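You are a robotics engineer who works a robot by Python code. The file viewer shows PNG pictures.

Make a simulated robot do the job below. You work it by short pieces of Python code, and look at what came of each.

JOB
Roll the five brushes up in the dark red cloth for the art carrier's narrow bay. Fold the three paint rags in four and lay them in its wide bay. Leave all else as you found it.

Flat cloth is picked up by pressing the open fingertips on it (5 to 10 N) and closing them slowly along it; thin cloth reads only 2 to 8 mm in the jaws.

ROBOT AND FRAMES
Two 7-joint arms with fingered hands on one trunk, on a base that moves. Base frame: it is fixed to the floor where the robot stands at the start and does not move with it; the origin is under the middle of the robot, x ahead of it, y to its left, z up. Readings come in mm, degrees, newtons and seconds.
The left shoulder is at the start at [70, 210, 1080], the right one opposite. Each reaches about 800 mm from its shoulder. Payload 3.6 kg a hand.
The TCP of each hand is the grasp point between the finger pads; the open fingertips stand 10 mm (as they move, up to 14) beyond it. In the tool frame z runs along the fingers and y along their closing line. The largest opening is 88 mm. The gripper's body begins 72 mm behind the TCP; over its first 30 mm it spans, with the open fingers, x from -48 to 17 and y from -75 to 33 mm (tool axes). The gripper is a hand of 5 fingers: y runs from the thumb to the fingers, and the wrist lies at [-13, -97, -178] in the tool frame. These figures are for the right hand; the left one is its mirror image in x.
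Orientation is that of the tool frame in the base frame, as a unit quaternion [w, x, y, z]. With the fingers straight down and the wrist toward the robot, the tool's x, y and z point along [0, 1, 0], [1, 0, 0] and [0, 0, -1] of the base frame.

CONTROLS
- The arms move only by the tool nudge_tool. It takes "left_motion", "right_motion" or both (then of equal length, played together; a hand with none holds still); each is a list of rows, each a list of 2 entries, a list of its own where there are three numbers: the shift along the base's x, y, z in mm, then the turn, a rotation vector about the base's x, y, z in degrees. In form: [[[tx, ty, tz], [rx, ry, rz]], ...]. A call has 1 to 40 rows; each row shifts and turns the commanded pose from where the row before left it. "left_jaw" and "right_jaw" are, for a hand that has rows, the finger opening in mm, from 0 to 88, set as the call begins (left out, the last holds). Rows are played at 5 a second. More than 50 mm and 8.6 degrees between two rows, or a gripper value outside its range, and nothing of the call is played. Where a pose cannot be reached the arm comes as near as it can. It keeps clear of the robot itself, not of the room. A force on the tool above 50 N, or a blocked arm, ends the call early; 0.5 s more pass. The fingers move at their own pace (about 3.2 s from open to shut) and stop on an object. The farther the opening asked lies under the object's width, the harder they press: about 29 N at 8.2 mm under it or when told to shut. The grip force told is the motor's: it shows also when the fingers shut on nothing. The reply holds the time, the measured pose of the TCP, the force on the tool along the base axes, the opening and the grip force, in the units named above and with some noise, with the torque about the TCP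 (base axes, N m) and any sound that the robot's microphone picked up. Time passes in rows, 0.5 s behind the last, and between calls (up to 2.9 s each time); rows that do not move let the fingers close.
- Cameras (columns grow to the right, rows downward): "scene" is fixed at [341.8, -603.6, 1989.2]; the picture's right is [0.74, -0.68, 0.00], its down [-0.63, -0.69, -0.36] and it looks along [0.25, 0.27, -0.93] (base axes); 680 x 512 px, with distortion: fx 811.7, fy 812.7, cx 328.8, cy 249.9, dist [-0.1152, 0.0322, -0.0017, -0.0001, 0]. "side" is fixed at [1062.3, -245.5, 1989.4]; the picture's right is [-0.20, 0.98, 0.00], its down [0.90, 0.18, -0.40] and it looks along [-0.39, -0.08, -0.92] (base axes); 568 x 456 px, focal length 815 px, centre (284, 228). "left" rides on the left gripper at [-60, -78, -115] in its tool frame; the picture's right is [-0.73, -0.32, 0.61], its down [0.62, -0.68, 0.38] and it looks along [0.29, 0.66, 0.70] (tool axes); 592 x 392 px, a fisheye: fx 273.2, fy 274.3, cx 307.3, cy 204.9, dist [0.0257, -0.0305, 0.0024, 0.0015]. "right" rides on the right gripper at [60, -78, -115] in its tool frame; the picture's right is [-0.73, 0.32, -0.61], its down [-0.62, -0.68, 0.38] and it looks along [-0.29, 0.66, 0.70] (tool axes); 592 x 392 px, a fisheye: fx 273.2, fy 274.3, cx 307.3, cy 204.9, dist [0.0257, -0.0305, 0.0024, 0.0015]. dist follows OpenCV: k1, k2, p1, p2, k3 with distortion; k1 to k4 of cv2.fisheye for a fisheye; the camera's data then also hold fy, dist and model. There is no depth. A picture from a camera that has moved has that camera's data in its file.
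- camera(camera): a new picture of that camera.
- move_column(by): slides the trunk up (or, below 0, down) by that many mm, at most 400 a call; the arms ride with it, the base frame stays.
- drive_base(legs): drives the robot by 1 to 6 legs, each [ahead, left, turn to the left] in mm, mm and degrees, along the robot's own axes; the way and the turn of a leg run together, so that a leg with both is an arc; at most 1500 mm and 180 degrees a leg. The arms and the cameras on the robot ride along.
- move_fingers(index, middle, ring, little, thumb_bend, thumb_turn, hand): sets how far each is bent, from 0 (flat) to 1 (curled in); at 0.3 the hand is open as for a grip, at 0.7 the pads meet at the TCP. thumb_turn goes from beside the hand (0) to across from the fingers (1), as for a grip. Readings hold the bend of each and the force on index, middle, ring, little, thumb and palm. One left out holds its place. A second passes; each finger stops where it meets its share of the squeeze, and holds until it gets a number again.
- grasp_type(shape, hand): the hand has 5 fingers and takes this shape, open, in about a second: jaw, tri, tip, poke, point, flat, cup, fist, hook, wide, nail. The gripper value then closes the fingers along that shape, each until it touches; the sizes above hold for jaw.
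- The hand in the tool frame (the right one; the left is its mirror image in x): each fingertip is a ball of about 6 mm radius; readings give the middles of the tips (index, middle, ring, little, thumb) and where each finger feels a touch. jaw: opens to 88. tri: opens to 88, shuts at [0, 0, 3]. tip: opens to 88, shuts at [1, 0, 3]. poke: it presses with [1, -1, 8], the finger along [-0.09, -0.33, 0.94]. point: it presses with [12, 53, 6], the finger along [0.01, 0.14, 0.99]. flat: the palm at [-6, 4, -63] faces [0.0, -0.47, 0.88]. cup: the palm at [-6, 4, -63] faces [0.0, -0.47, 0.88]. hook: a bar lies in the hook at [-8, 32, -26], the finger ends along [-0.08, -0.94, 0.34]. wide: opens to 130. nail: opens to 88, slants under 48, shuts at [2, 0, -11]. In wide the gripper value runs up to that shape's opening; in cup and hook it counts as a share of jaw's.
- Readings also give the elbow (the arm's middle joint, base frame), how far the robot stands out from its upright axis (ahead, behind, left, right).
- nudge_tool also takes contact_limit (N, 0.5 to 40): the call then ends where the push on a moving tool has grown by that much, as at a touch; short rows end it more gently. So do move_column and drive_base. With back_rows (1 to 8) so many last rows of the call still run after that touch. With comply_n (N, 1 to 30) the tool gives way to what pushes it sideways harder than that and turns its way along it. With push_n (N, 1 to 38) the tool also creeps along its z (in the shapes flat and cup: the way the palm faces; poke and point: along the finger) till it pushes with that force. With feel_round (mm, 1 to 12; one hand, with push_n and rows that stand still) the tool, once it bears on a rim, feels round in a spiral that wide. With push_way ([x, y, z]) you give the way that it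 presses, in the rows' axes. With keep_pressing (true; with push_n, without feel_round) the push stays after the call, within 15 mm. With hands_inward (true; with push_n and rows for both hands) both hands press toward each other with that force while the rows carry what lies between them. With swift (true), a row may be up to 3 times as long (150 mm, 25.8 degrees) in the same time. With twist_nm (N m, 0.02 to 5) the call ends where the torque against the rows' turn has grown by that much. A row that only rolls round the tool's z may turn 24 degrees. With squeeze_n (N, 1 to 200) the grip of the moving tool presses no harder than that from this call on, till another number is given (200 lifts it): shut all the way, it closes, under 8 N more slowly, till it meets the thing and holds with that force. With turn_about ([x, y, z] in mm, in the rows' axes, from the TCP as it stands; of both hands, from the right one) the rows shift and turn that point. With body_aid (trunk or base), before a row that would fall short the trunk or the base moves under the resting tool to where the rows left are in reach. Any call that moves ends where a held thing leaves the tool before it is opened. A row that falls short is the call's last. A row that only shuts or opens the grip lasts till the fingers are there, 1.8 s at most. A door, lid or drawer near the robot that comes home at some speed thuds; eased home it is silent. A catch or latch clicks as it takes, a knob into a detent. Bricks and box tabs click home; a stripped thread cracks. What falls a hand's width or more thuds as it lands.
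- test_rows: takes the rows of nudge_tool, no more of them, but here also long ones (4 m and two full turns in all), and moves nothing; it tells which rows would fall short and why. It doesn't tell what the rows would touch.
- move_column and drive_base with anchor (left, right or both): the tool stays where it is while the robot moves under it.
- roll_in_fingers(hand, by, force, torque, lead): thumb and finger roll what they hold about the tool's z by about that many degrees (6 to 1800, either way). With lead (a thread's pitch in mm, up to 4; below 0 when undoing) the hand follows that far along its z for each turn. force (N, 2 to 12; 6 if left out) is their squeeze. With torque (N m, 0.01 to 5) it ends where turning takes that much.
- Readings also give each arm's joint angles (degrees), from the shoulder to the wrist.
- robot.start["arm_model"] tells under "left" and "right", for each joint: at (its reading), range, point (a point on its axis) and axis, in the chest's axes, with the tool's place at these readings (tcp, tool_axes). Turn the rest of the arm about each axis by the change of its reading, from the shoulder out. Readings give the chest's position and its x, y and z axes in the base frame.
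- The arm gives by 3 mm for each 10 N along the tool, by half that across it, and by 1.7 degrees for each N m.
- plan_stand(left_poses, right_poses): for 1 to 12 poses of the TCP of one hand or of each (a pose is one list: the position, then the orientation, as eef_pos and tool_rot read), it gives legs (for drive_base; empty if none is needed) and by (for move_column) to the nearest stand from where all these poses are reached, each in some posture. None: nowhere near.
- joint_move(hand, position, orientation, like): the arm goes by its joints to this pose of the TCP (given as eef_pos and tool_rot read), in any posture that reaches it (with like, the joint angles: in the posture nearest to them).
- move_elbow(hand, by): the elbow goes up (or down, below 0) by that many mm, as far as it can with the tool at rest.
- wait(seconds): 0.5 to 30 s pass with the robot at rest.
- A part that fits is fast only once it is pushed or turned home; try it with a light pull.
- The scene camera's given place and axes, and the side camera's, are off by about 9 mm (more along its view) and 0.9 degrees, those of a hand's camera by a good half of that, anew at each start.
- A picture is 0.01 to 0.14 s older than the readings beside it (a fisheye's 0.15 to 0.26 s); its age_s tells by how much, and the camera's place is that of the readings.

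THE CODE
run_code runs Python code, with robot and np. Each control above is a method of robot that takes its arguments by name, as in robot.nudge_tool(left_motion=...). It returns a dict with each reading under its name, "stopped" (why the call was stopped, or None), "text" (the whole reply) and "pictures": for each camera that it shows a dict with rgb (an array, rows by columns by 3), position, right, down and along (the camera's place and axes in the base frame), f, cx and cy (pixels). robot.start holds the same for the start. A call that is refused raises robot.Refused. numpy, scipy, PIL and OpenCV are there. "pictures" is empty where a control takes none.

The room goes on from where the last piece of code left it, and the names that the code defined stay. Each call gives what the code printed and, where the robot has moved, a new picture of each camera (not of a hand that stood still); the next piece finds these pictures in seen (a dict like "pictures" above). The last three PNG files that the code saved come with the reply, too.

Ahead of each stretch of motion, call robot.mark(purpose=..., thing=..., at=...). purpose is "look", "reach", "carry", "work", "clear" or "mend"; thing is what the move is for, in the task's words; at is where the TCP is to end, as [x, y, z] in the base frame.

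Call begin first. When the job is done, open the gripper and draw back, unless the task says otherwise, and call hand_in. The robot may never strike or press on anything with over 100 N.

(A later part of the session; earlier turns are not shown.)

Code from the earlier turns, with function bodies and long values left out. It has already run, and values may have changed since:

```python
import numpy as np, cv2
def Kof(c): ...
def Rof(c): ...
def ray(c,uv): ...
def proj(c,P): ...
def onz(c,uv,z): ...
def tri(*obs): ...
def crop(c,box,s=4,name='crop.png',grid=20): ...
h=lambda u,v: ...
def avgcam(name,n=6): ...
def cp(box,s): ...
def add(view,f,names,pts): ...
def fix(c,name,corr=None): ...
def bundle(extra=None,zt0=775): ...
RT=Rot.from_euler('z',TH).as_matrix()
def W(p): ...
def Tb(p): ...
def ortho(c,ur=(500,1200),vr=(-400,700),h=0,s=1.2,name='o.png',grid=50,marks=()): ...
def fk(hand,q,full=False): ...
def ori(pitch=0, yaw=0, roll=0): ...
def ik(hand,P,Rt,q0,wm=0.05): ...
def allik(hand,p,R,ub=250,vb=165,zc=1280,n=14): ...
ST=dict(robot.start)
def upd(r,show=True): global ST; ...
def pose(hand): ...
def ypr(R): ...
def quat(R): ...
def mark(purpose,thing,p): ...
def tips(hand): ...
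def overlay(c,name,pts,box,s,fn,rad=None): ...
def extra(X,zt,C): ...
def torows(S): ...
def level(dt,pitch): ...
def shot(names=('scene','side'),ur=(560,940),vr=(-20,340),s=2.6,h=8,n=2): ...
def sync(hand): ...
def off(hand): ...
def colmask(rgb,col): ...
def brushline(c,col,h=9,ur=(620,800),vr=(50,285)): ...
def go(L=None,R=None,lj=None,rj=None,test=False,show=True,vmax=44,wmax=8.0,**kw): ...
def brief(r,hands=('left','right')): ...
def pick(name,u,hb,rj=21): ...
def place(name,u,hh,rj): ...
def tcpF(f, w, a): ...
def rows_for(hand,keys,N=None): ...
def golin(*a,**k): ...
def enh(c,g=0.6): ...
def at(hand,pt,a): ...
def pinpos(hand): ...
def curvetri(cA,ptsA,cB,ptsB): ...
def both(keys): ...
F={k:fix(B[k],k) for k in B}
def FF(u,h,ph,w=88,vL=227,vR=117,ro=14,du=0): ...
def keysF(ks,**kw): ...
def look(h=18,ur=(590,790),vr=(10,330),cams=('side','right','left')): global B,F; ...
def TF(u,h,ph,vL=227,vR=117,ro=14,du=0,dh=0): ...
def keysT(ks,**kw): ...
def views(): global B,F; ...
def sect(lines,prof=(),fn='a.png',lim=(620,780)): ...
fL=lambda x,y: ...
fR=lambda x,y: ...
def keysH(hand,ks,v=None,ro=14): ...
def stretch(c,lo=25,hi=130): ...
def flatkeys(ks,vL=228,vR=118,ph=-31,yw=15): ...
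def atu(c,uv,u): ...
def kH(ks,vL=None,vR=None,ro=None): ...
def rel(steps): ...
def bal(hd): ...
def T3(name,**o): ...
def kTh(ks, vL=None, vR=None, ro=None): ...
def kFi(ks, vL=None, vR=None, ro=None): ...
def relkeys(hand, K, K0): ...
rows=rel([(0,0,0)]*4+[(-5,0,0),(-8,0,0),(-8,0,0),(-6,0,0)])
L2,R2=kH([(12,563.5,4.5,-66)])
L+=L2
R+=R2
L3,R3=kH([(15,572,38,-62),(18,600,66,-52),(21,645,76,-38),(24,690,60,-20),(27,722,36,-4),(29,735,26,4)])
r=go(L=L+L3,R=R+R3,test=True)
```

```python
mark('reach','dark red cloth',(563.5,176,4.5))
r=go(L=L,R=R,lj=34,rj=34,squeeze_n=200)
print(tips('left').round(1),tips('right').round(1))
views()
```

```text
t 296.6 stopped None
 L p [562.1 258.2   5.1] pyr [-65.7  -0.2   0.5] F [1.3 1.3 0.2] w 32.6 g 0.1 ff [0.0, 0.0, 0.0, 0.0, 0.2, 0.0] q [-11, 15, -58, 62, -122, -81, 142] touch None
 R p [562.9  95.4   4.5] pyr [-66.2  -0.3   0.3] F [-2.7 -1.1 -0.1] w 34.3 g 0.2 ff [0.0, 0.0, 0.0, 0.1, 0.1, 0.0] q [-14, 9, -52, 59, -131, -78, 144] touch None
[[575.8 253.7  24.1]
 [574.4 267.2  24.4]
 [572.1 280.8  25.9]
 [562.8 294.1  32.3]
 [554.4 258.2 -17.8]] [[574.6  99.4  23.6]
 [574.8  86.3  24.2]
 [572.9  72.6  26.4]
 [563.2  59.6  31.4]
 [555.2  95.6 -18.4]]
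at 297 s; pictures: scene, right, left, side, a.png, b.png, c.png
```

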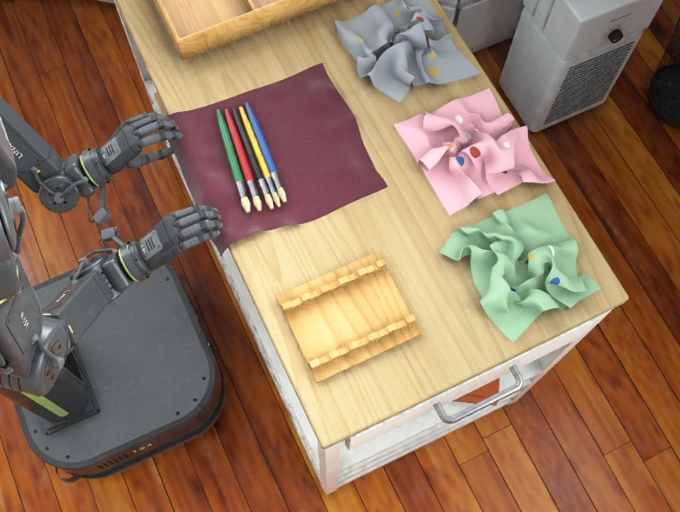

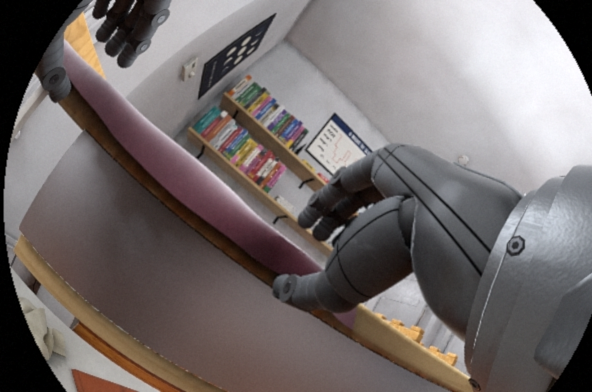

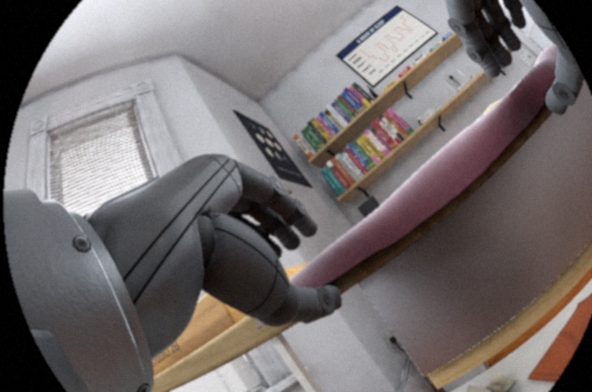

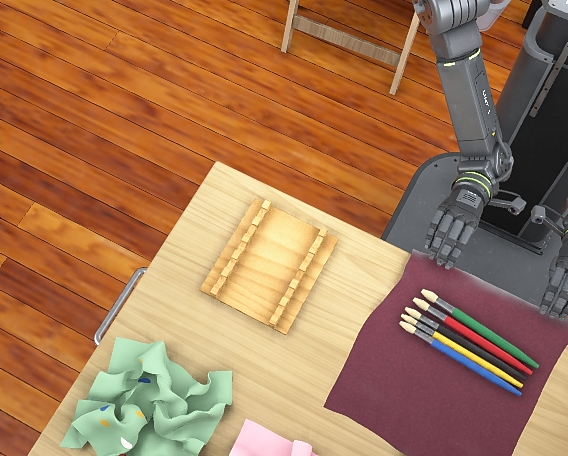

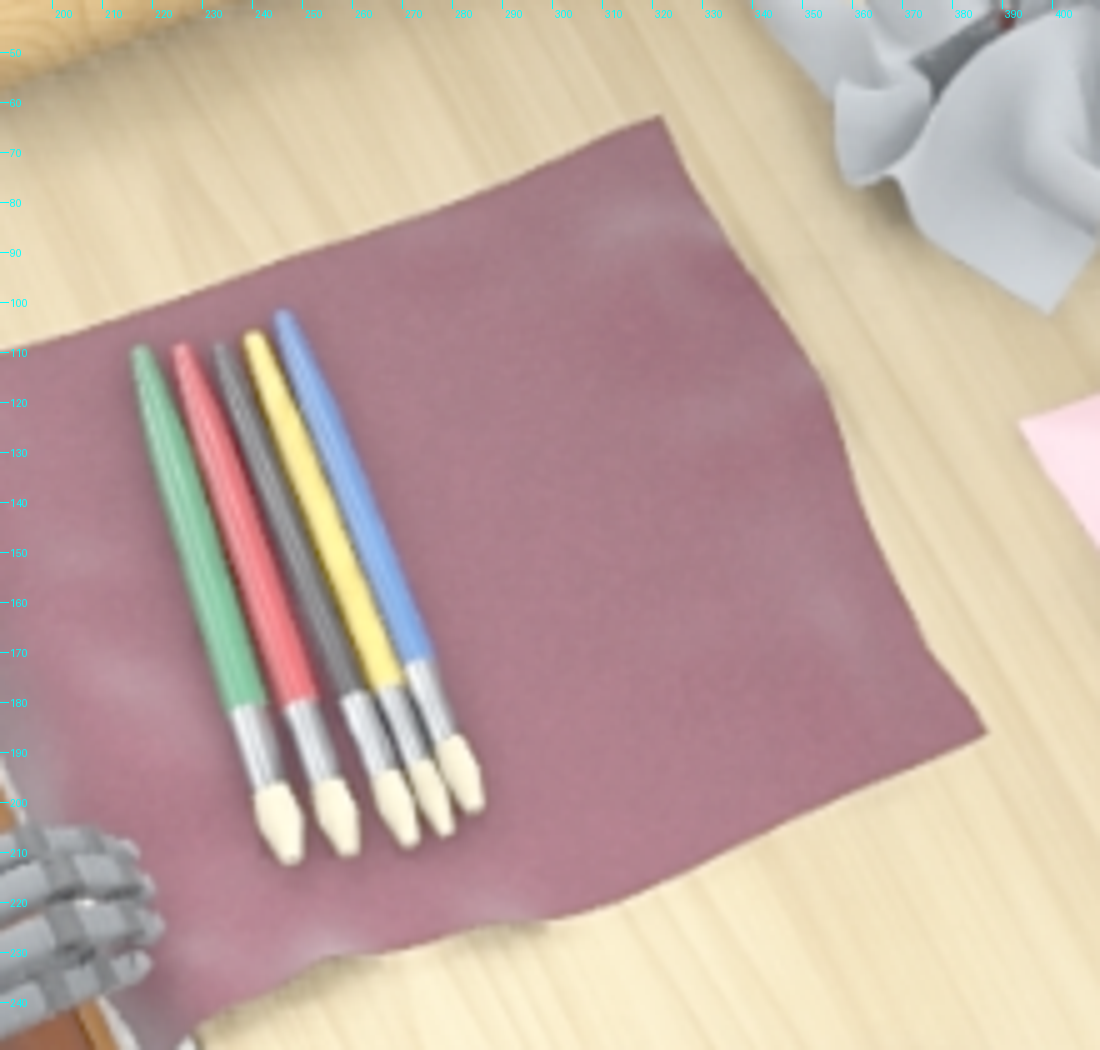

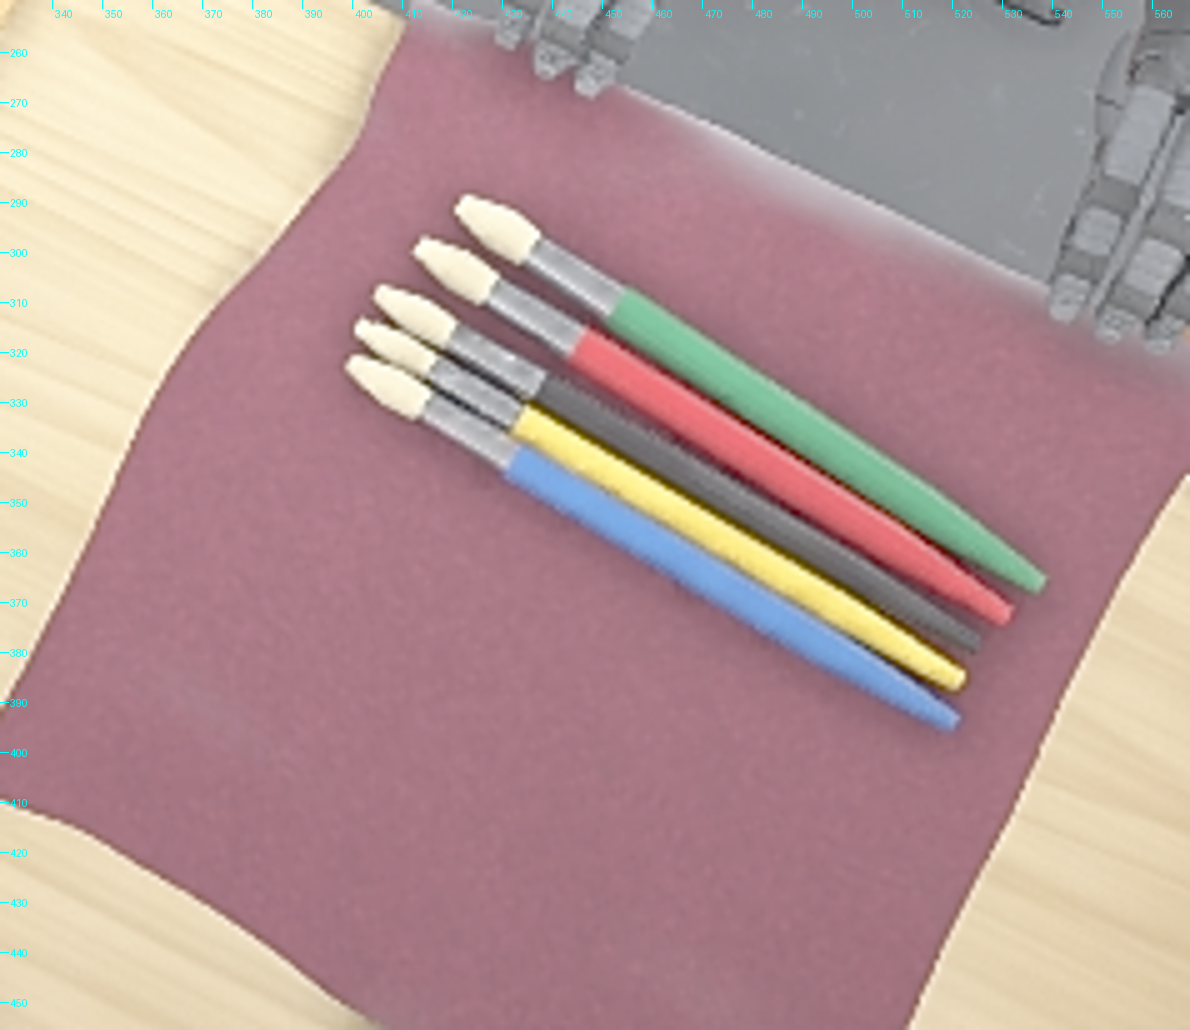

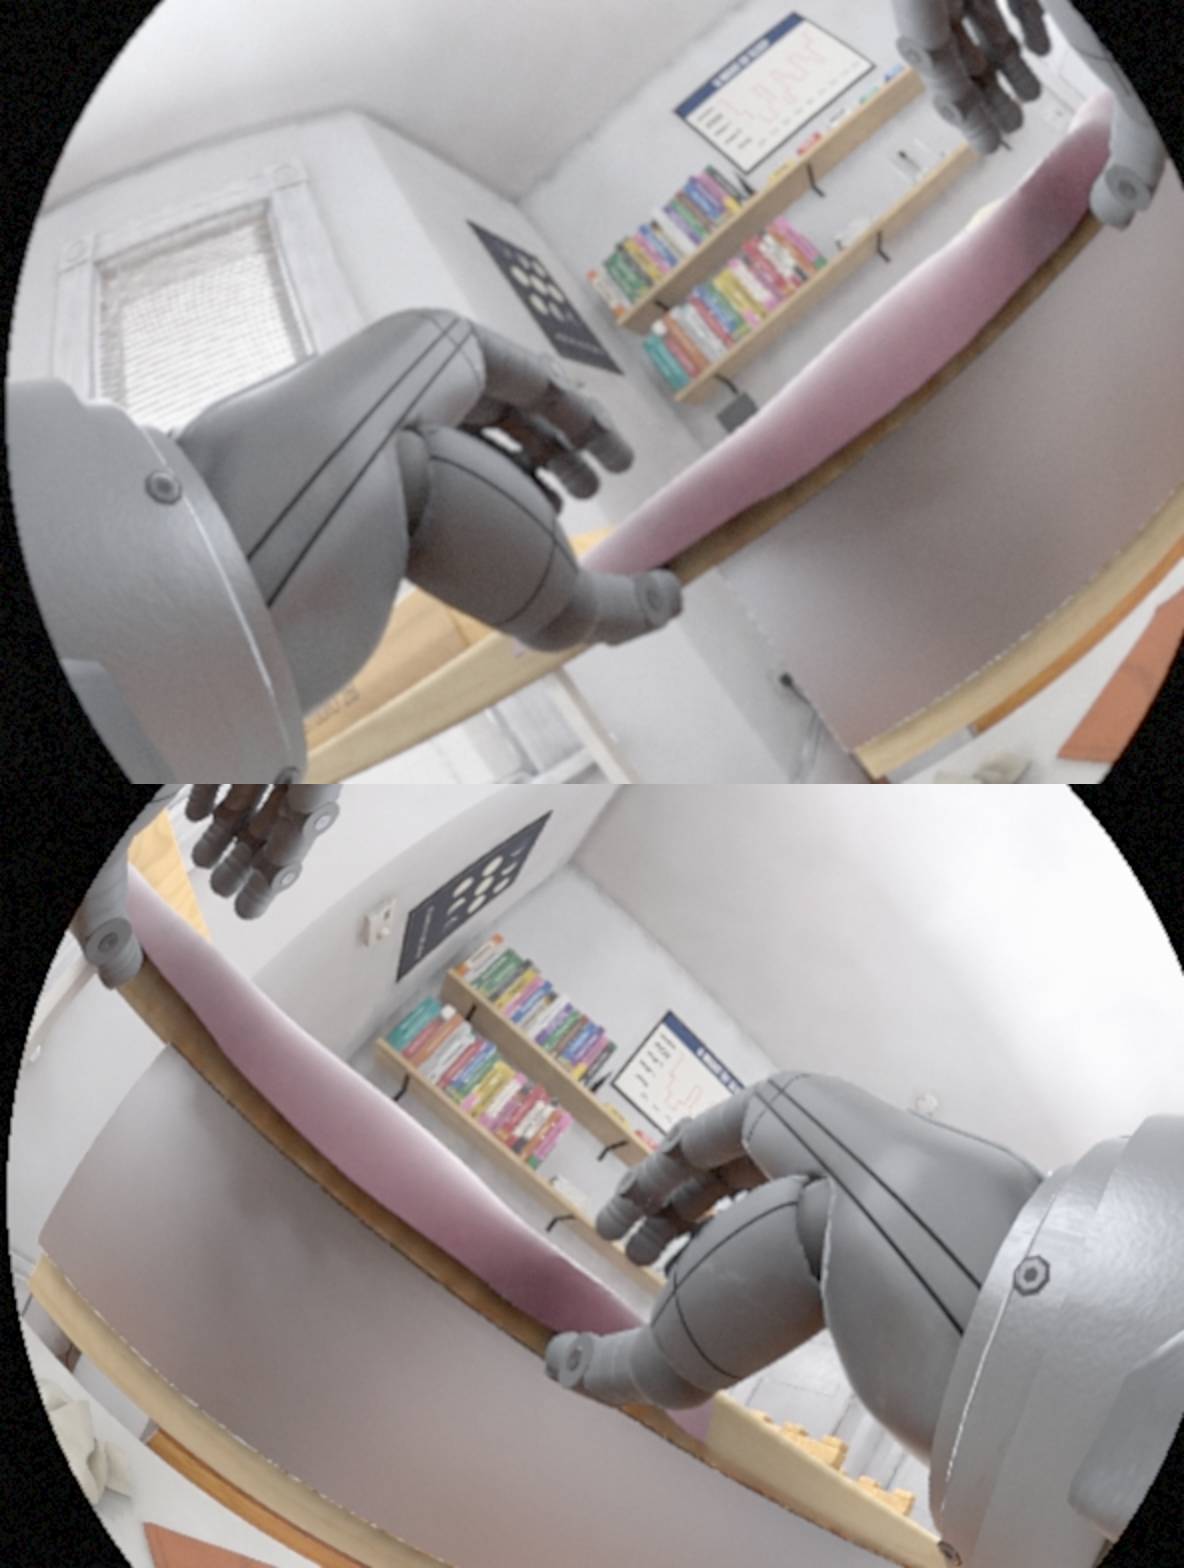

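```python
def edgeat(cam,uvs):
    o=Tb(F[cam]['position']); 
    for uv in uvs:
        d=ray(F[cam],[uv])[0]@RT
        print(cam,uv,[ (o+d*(uu+2.7-o[0])/d[0]+[-2.7,0,2]).round(1).tolist() for uu in (552,557,562)])
edgeat('left',[(340,280),(360,264),(400,241),(460,194),(520,132),(545,107)])
edgeat('right',[(75,86),(110,132),(160,182),(225,237),(272,272)])
ortho(enh(F['scene'],.6),(520,640),(20,340),-5,3,'a.png',10)
ortho(enh(F['side'],.6),(520,640),(20,340),-5,3,'b.png',10)
```

```text
left (340, 280) [[552.0, 246.9, -10.6], [557.0, 248.9, -10.4], [562.0, 250.8, -10.3]]
left (360, 264) [[552.0, 233.7, -10.0], [557.0, 235.2, -9.8], [562.0, 236.6, -9.6]]
left (400, 241) [[552.0, 211.6, -12.8], [557.0, 212.2, -12.7], [562.0, 212.7, -12.7]]
left (460, 194) [[552.0, 176.3, -13.8], [557.0, 175.5, -13.7], [562.0, 174.6, -13.7]]
left (520, 132) [[552.0, 132.1, -12.1], [557.0, 129.5, -12.0], [562.0, 127.0, -11.8]]
left (545, 107) [[552.0, 109.7, -12.7], [557.0, 106.3, -12.6], [562.0, 102.9, -12.5]]
right (75, 86) [[552.0, 248.8, -9.3], [557.0, 252.5, -8.8], [562.0, 256.1, -8.3]]
right (110, 132) [[552.0, 212.2, -12.8], [557.0, 214.4, -12.4], [562.0, 216.6, -12.0]]
right (160, 182) [[552.0, 175.8, -14.0], [557.0, 176.6, -13.7], [562.0, 177.4, -13.4]]
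right (225, 237) [[552.0, 135.4, -14.5], [557.0, 134.7, -14.2], [562.0, 134.0, -13.9]]
right (272, 272) [[552.0, 105.8, -14.4], [557.0, 104.0, -14.1], [562.0, 102.2, -13.8]]
at 297 s; pictures: a.png, b.png
```

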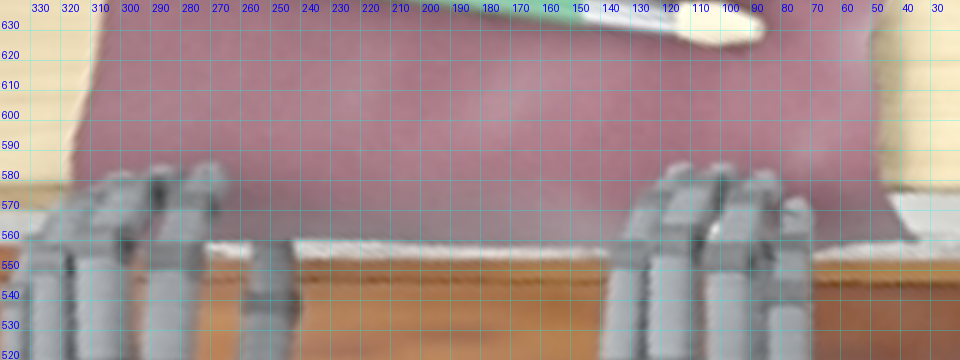

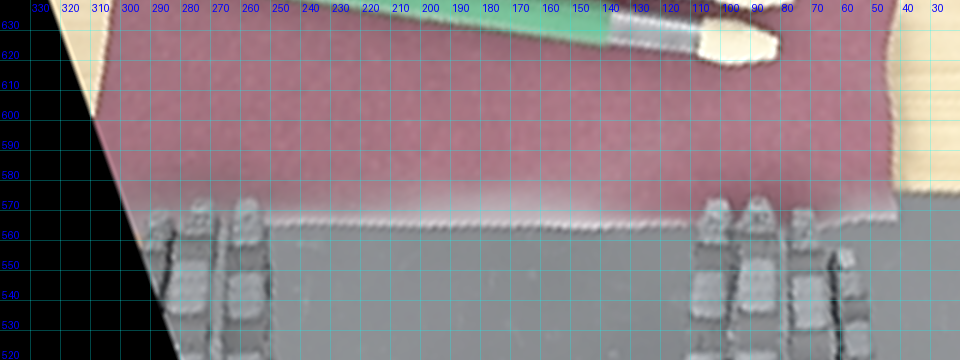

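```python
mark('reach','dark red cloth',(564,176,5))
L,R=kH([(1,565,-0.5,-66,.7),(2,570,-0.5,-66,1)])
r=golin(L=L,R=R,show=False); print(tips('left')[4].round(1),tips('right')[4].round(1))
L,R=kH([(3,567,3,-66,1),(6,563.5,5.5,-66,1),(8,563.5,5.5,-66,1)])
r=golin(L=L,R=R,lj=0,rj=0,squeeze_n=200)
for hd in ('left','right'):
    t=tips(hd); print(hd,t.round(1),np.linalg.norm(t[0]-t[4]).round(1),np.array(ST[hd+'_fingertips']).round(1)[[0,1,4]])
views()
```

```text
[561.9 257.5 -22.4] [562.   95.7 -23.9]
t 299.7 stopped None
 L p [562.7 257.7   7.4] pyr [-65.8   0.    0.3] F [0.7 0.7 0.8] w 0.0 g 28.9 ff [0.0, 0.1, 0.1, 0.0, 0.1, 0.0] q [-14, 13, -52, 63, -128, -78, 144] touch None
 R p [561.8  95.5   6.2] pyr [-66.3  -0.    0. ] F [-2.9 -0.3  2.9] w 0.0 g 20.4 ff [0.1, 0.0, 0.0, 0.1, 0.0, 0.0] q [-14, 9, -52, 59, -131, -78, 144] touch None
left [[568.2 251.5   9.3]
 [567.3 266.1   6.5]
 [562.  280.5   6.5]
 [553.7 294.4  12. ]
 [564.5 257.9   2.8]] 9.9 [[-6.2  4.   4.2]
 [ 8.4  1.1  4.6]
 [ 0.2 -3.5  3.5]]
right [[568.8 100.3   9.6]
 [567.5  85.9   9.9]
 [561.9  72.2   5.7]
 [552.5  59.5  10.5]
 [562.9  96.9  -2.3]] 13.7 [[ 4.8  5.9  5. ]
 [-9.6  5.7  3.7]
 [ 1.4 -7.4  4.4]]
at 301 s; pictures: scene, right, left, side, a.png, b.png, c.png
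```

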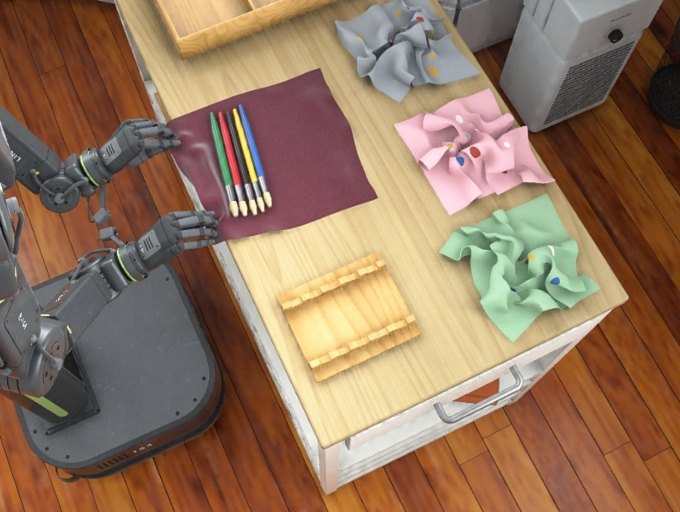

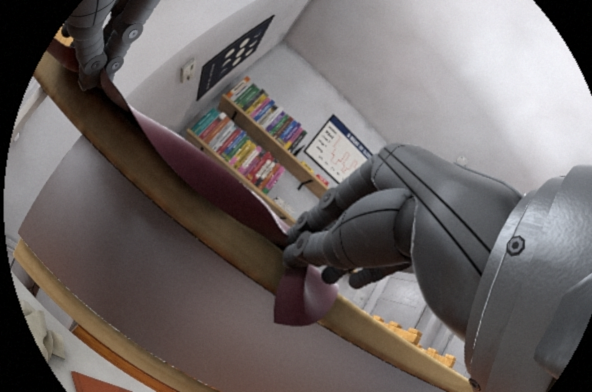

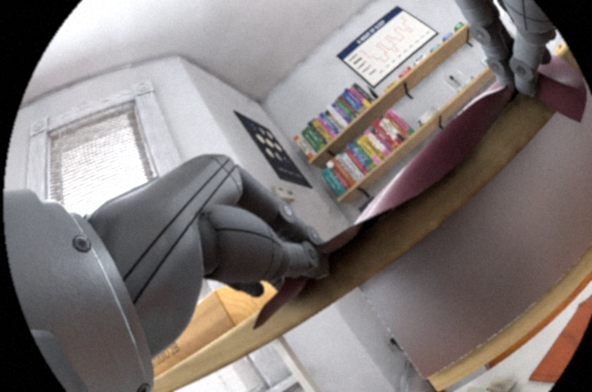

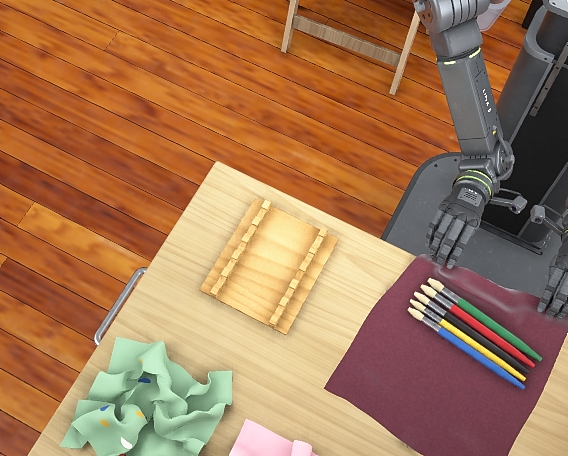

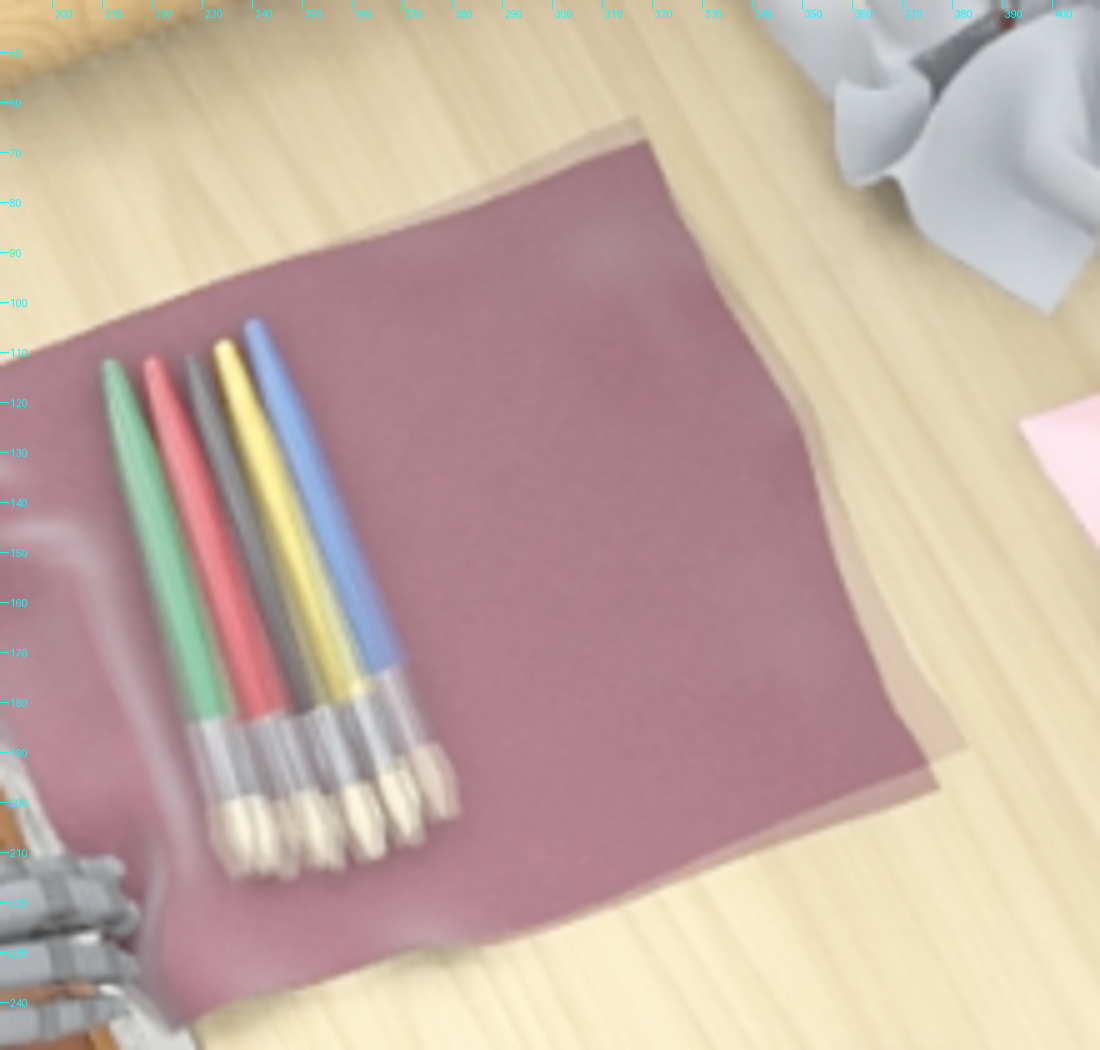

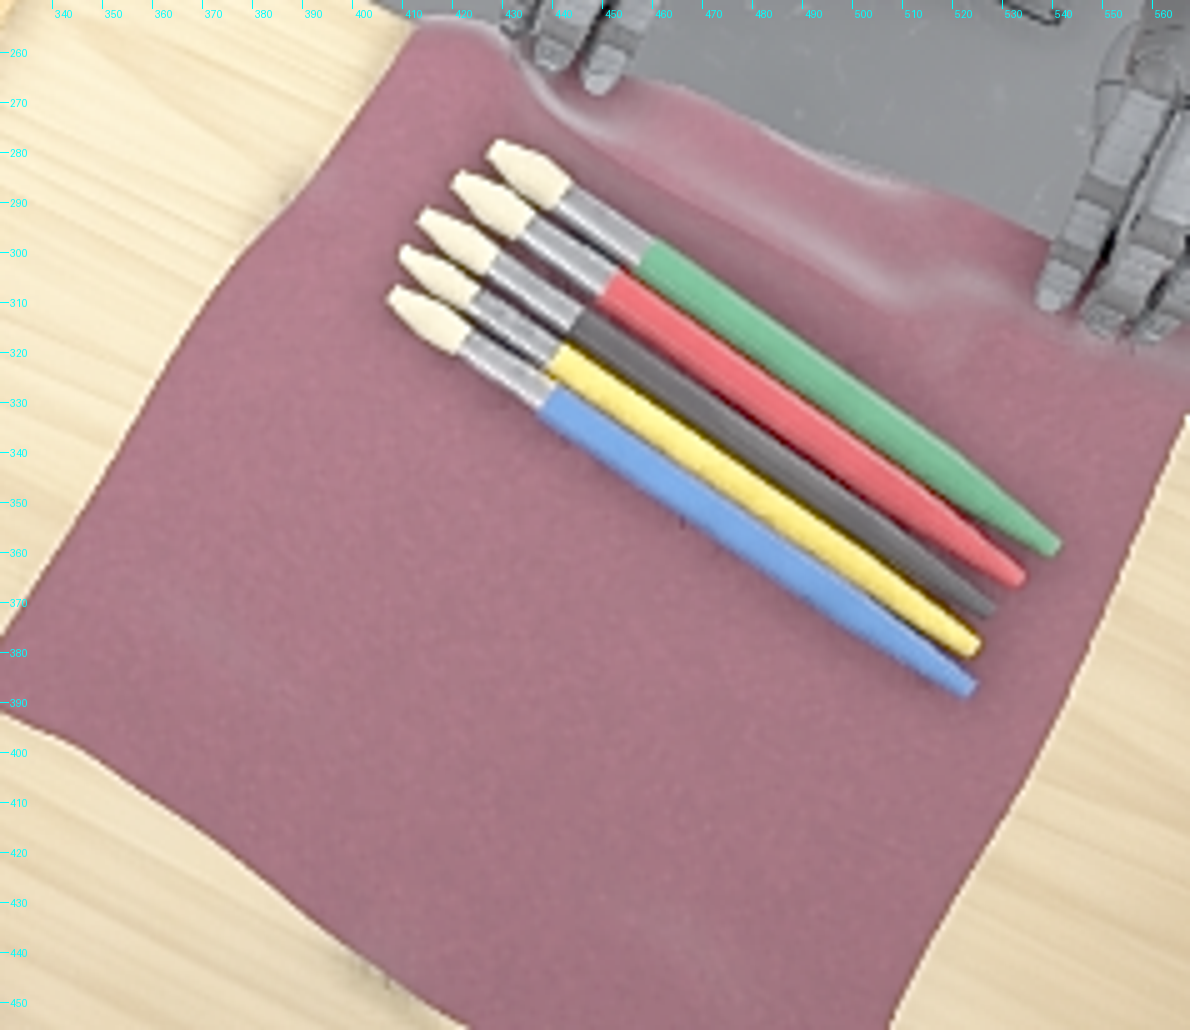

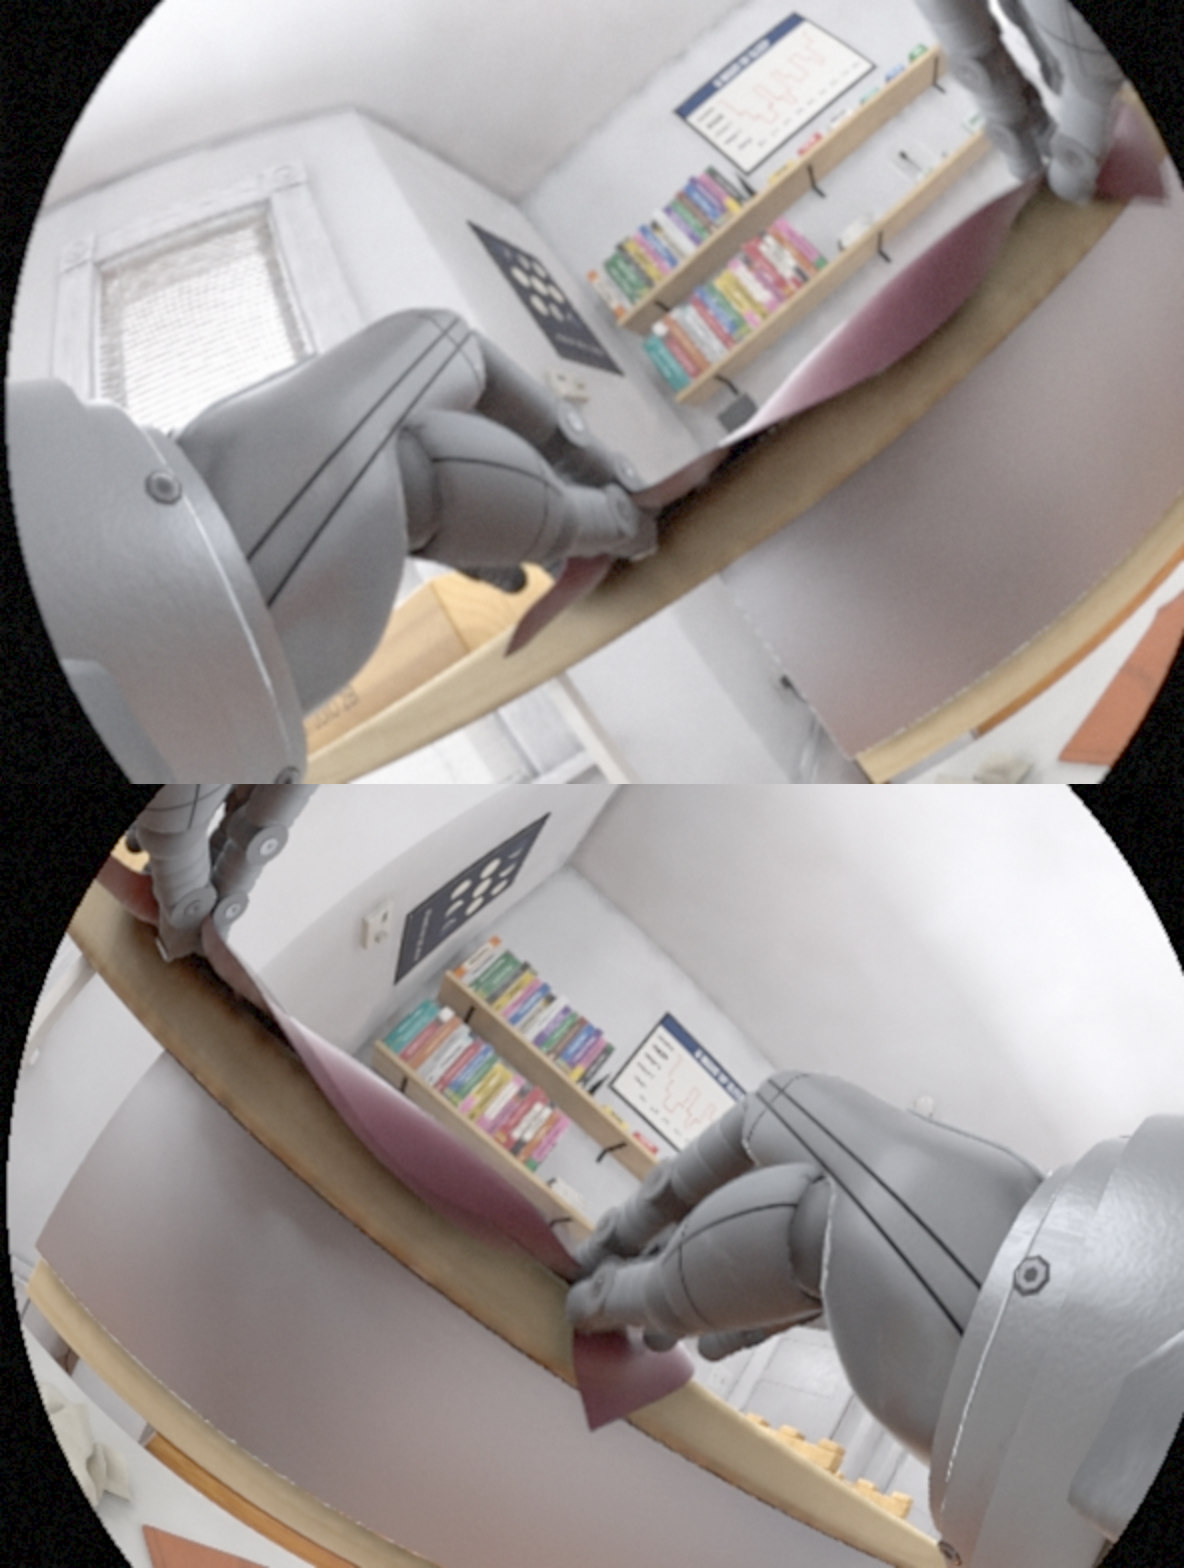

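```python
views()
ortho(enh(F['scene'],.6),(520,900),(-20,340),6,3,'a.png',25)
ortho(enh(F['side'],.6),(520,900),(-20,340),6,3,'b.png',25)
r=robot.camera(camera='scene'); print(r.keys())
```

```text
dict_keys(['stopped', 'text', 'taken', 'pictures'])
at 301 s; pictures: c.png, a.png, b.png
```

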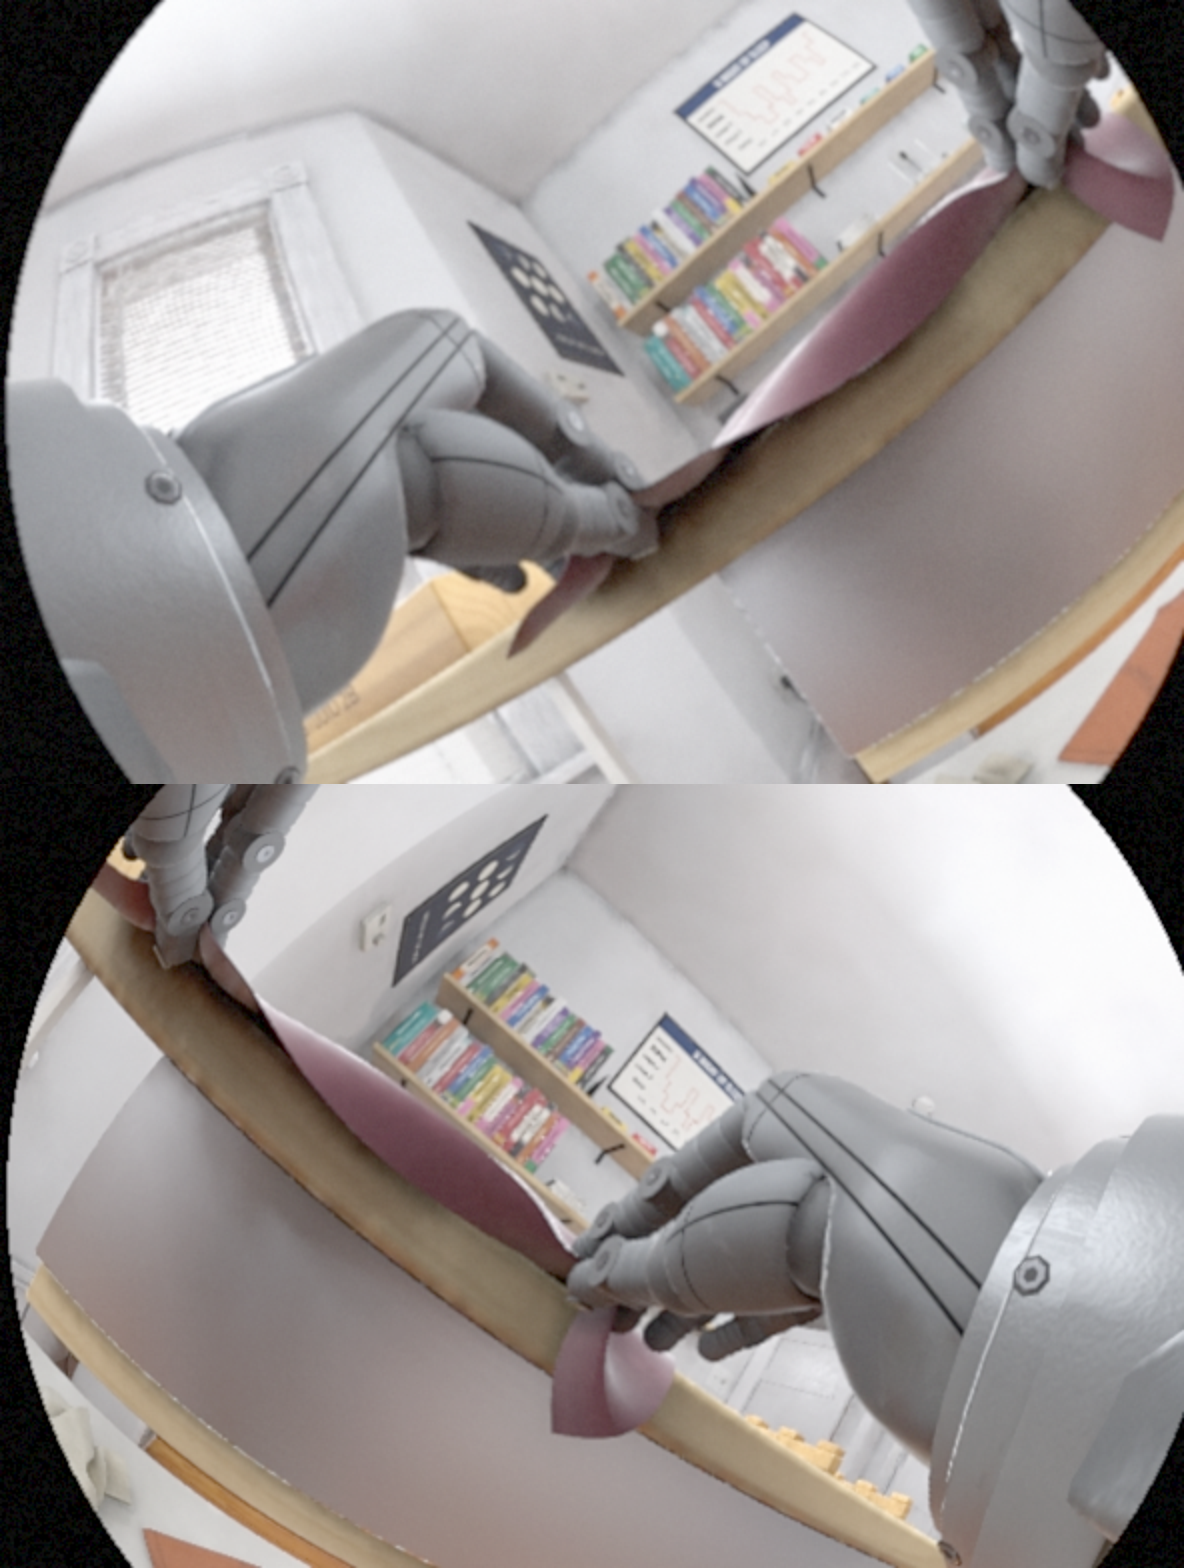

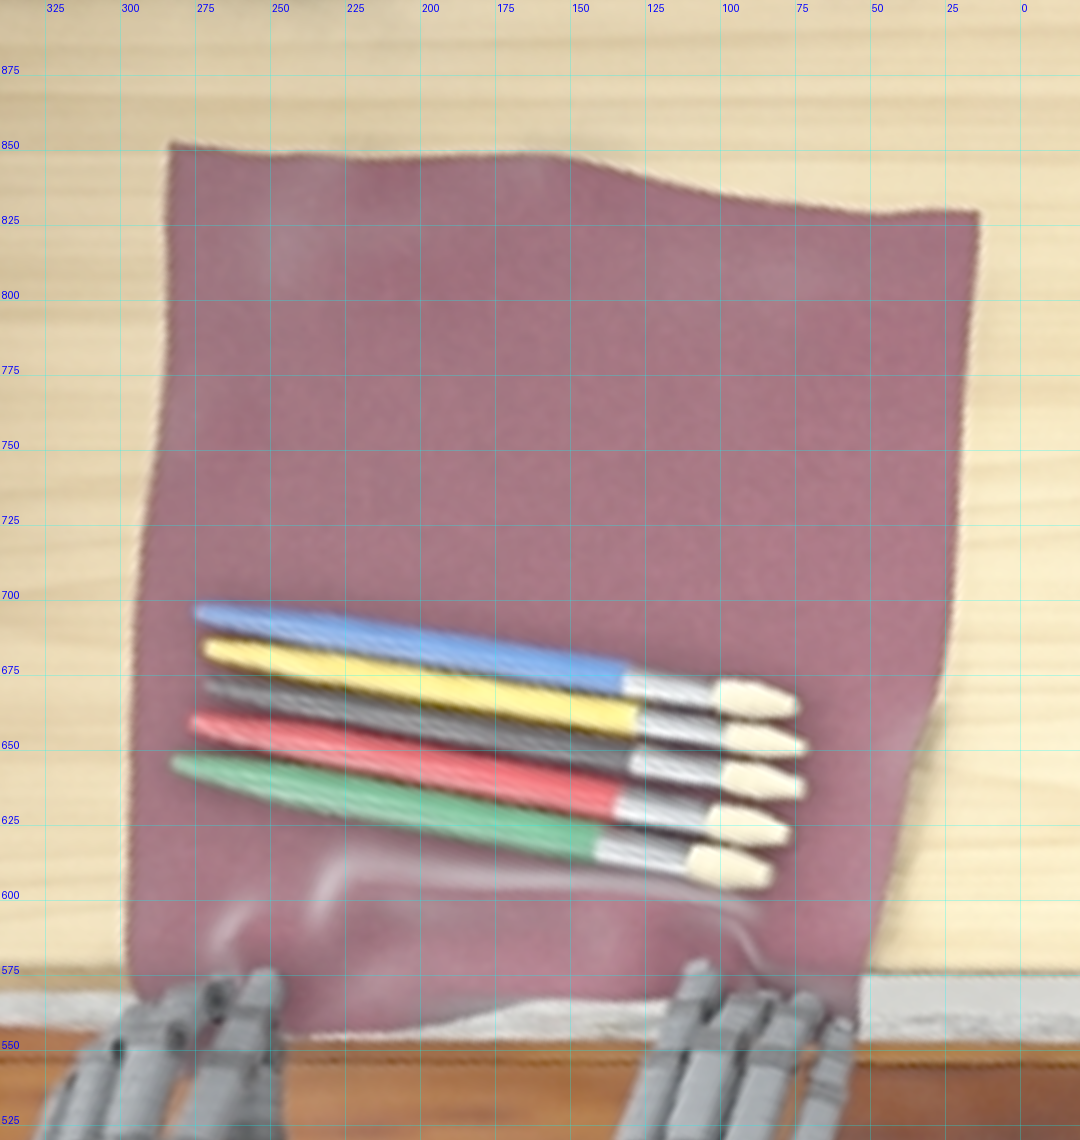

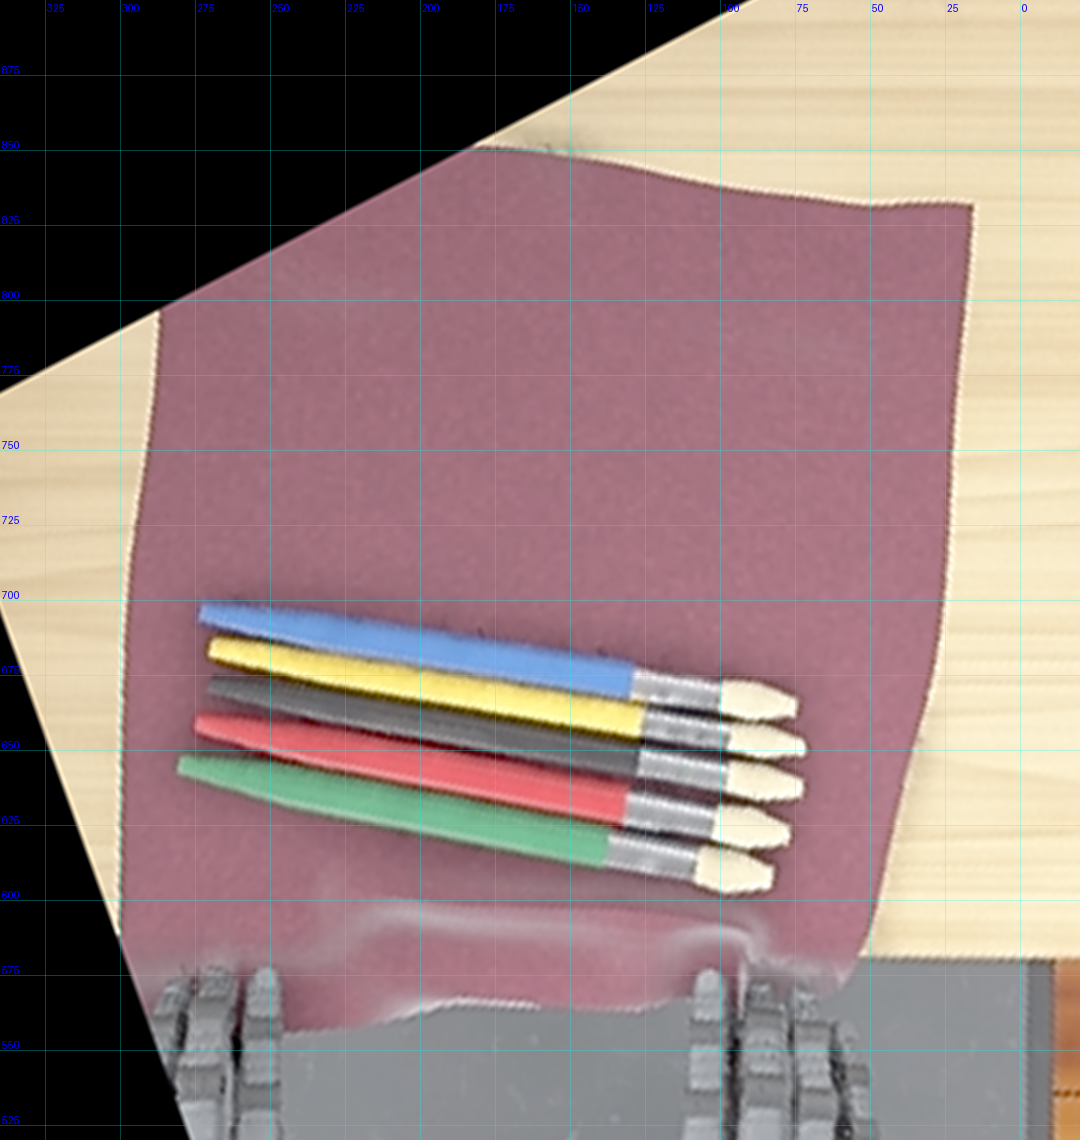

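```python
mark('work','dark red cloth',(608,176,56))
L,R=kH([(2,564,20,-65,1),(5,580,42,-57,1),(8,608,56,-44,3)])
r=go(L=L,R=R)
for hd in ('left','right'):
    t=tips(hd); print(hd,np.linalg.norm(t[0]-t[4]).round(1),np.array(ST[hd+'_fingertips']).round(1)[[0,1,2,4]].tolist())
views()
```

```text
t 303.6 stopped None
 L p [610.2 257.4  57.4] pyr [-43.8   0.5  -0.1] F [0.  1.3 0.1] w 0.0 g 29.4 ff [0.0, 0.1, 0.0, 0.1, 0.1, 0.0] q [-27, 14, -33, 101, -104, -38, 109] touch None
 R p [607.5  96.   56.2] pyr [-44.3  -0.    0.1] F [-1.3 -0.7 -0.6] w 0.0 g 29.2 ff [0.0, 0.0, 0.0, 0.0, 0.0, 0.0] q [-25, 12, -37, 98, -105, -41, 108] touch None
left 7.1 [[-6.2, 4.0, 4.2], [9.3, 0.2, 4.6], [22.8, -1.1, -0.2], [-0.9, -0.5, 2.6]]
right 9.4 [[7.2, 9.4, 5.1], [-9.8, -4.5, 0.4], [-23.3, -0.4, 0.3], [2.9, 1.4, 2.5]]
at 304 s; pictures: scene, right, left, side, a.png, b.png, c.png
```

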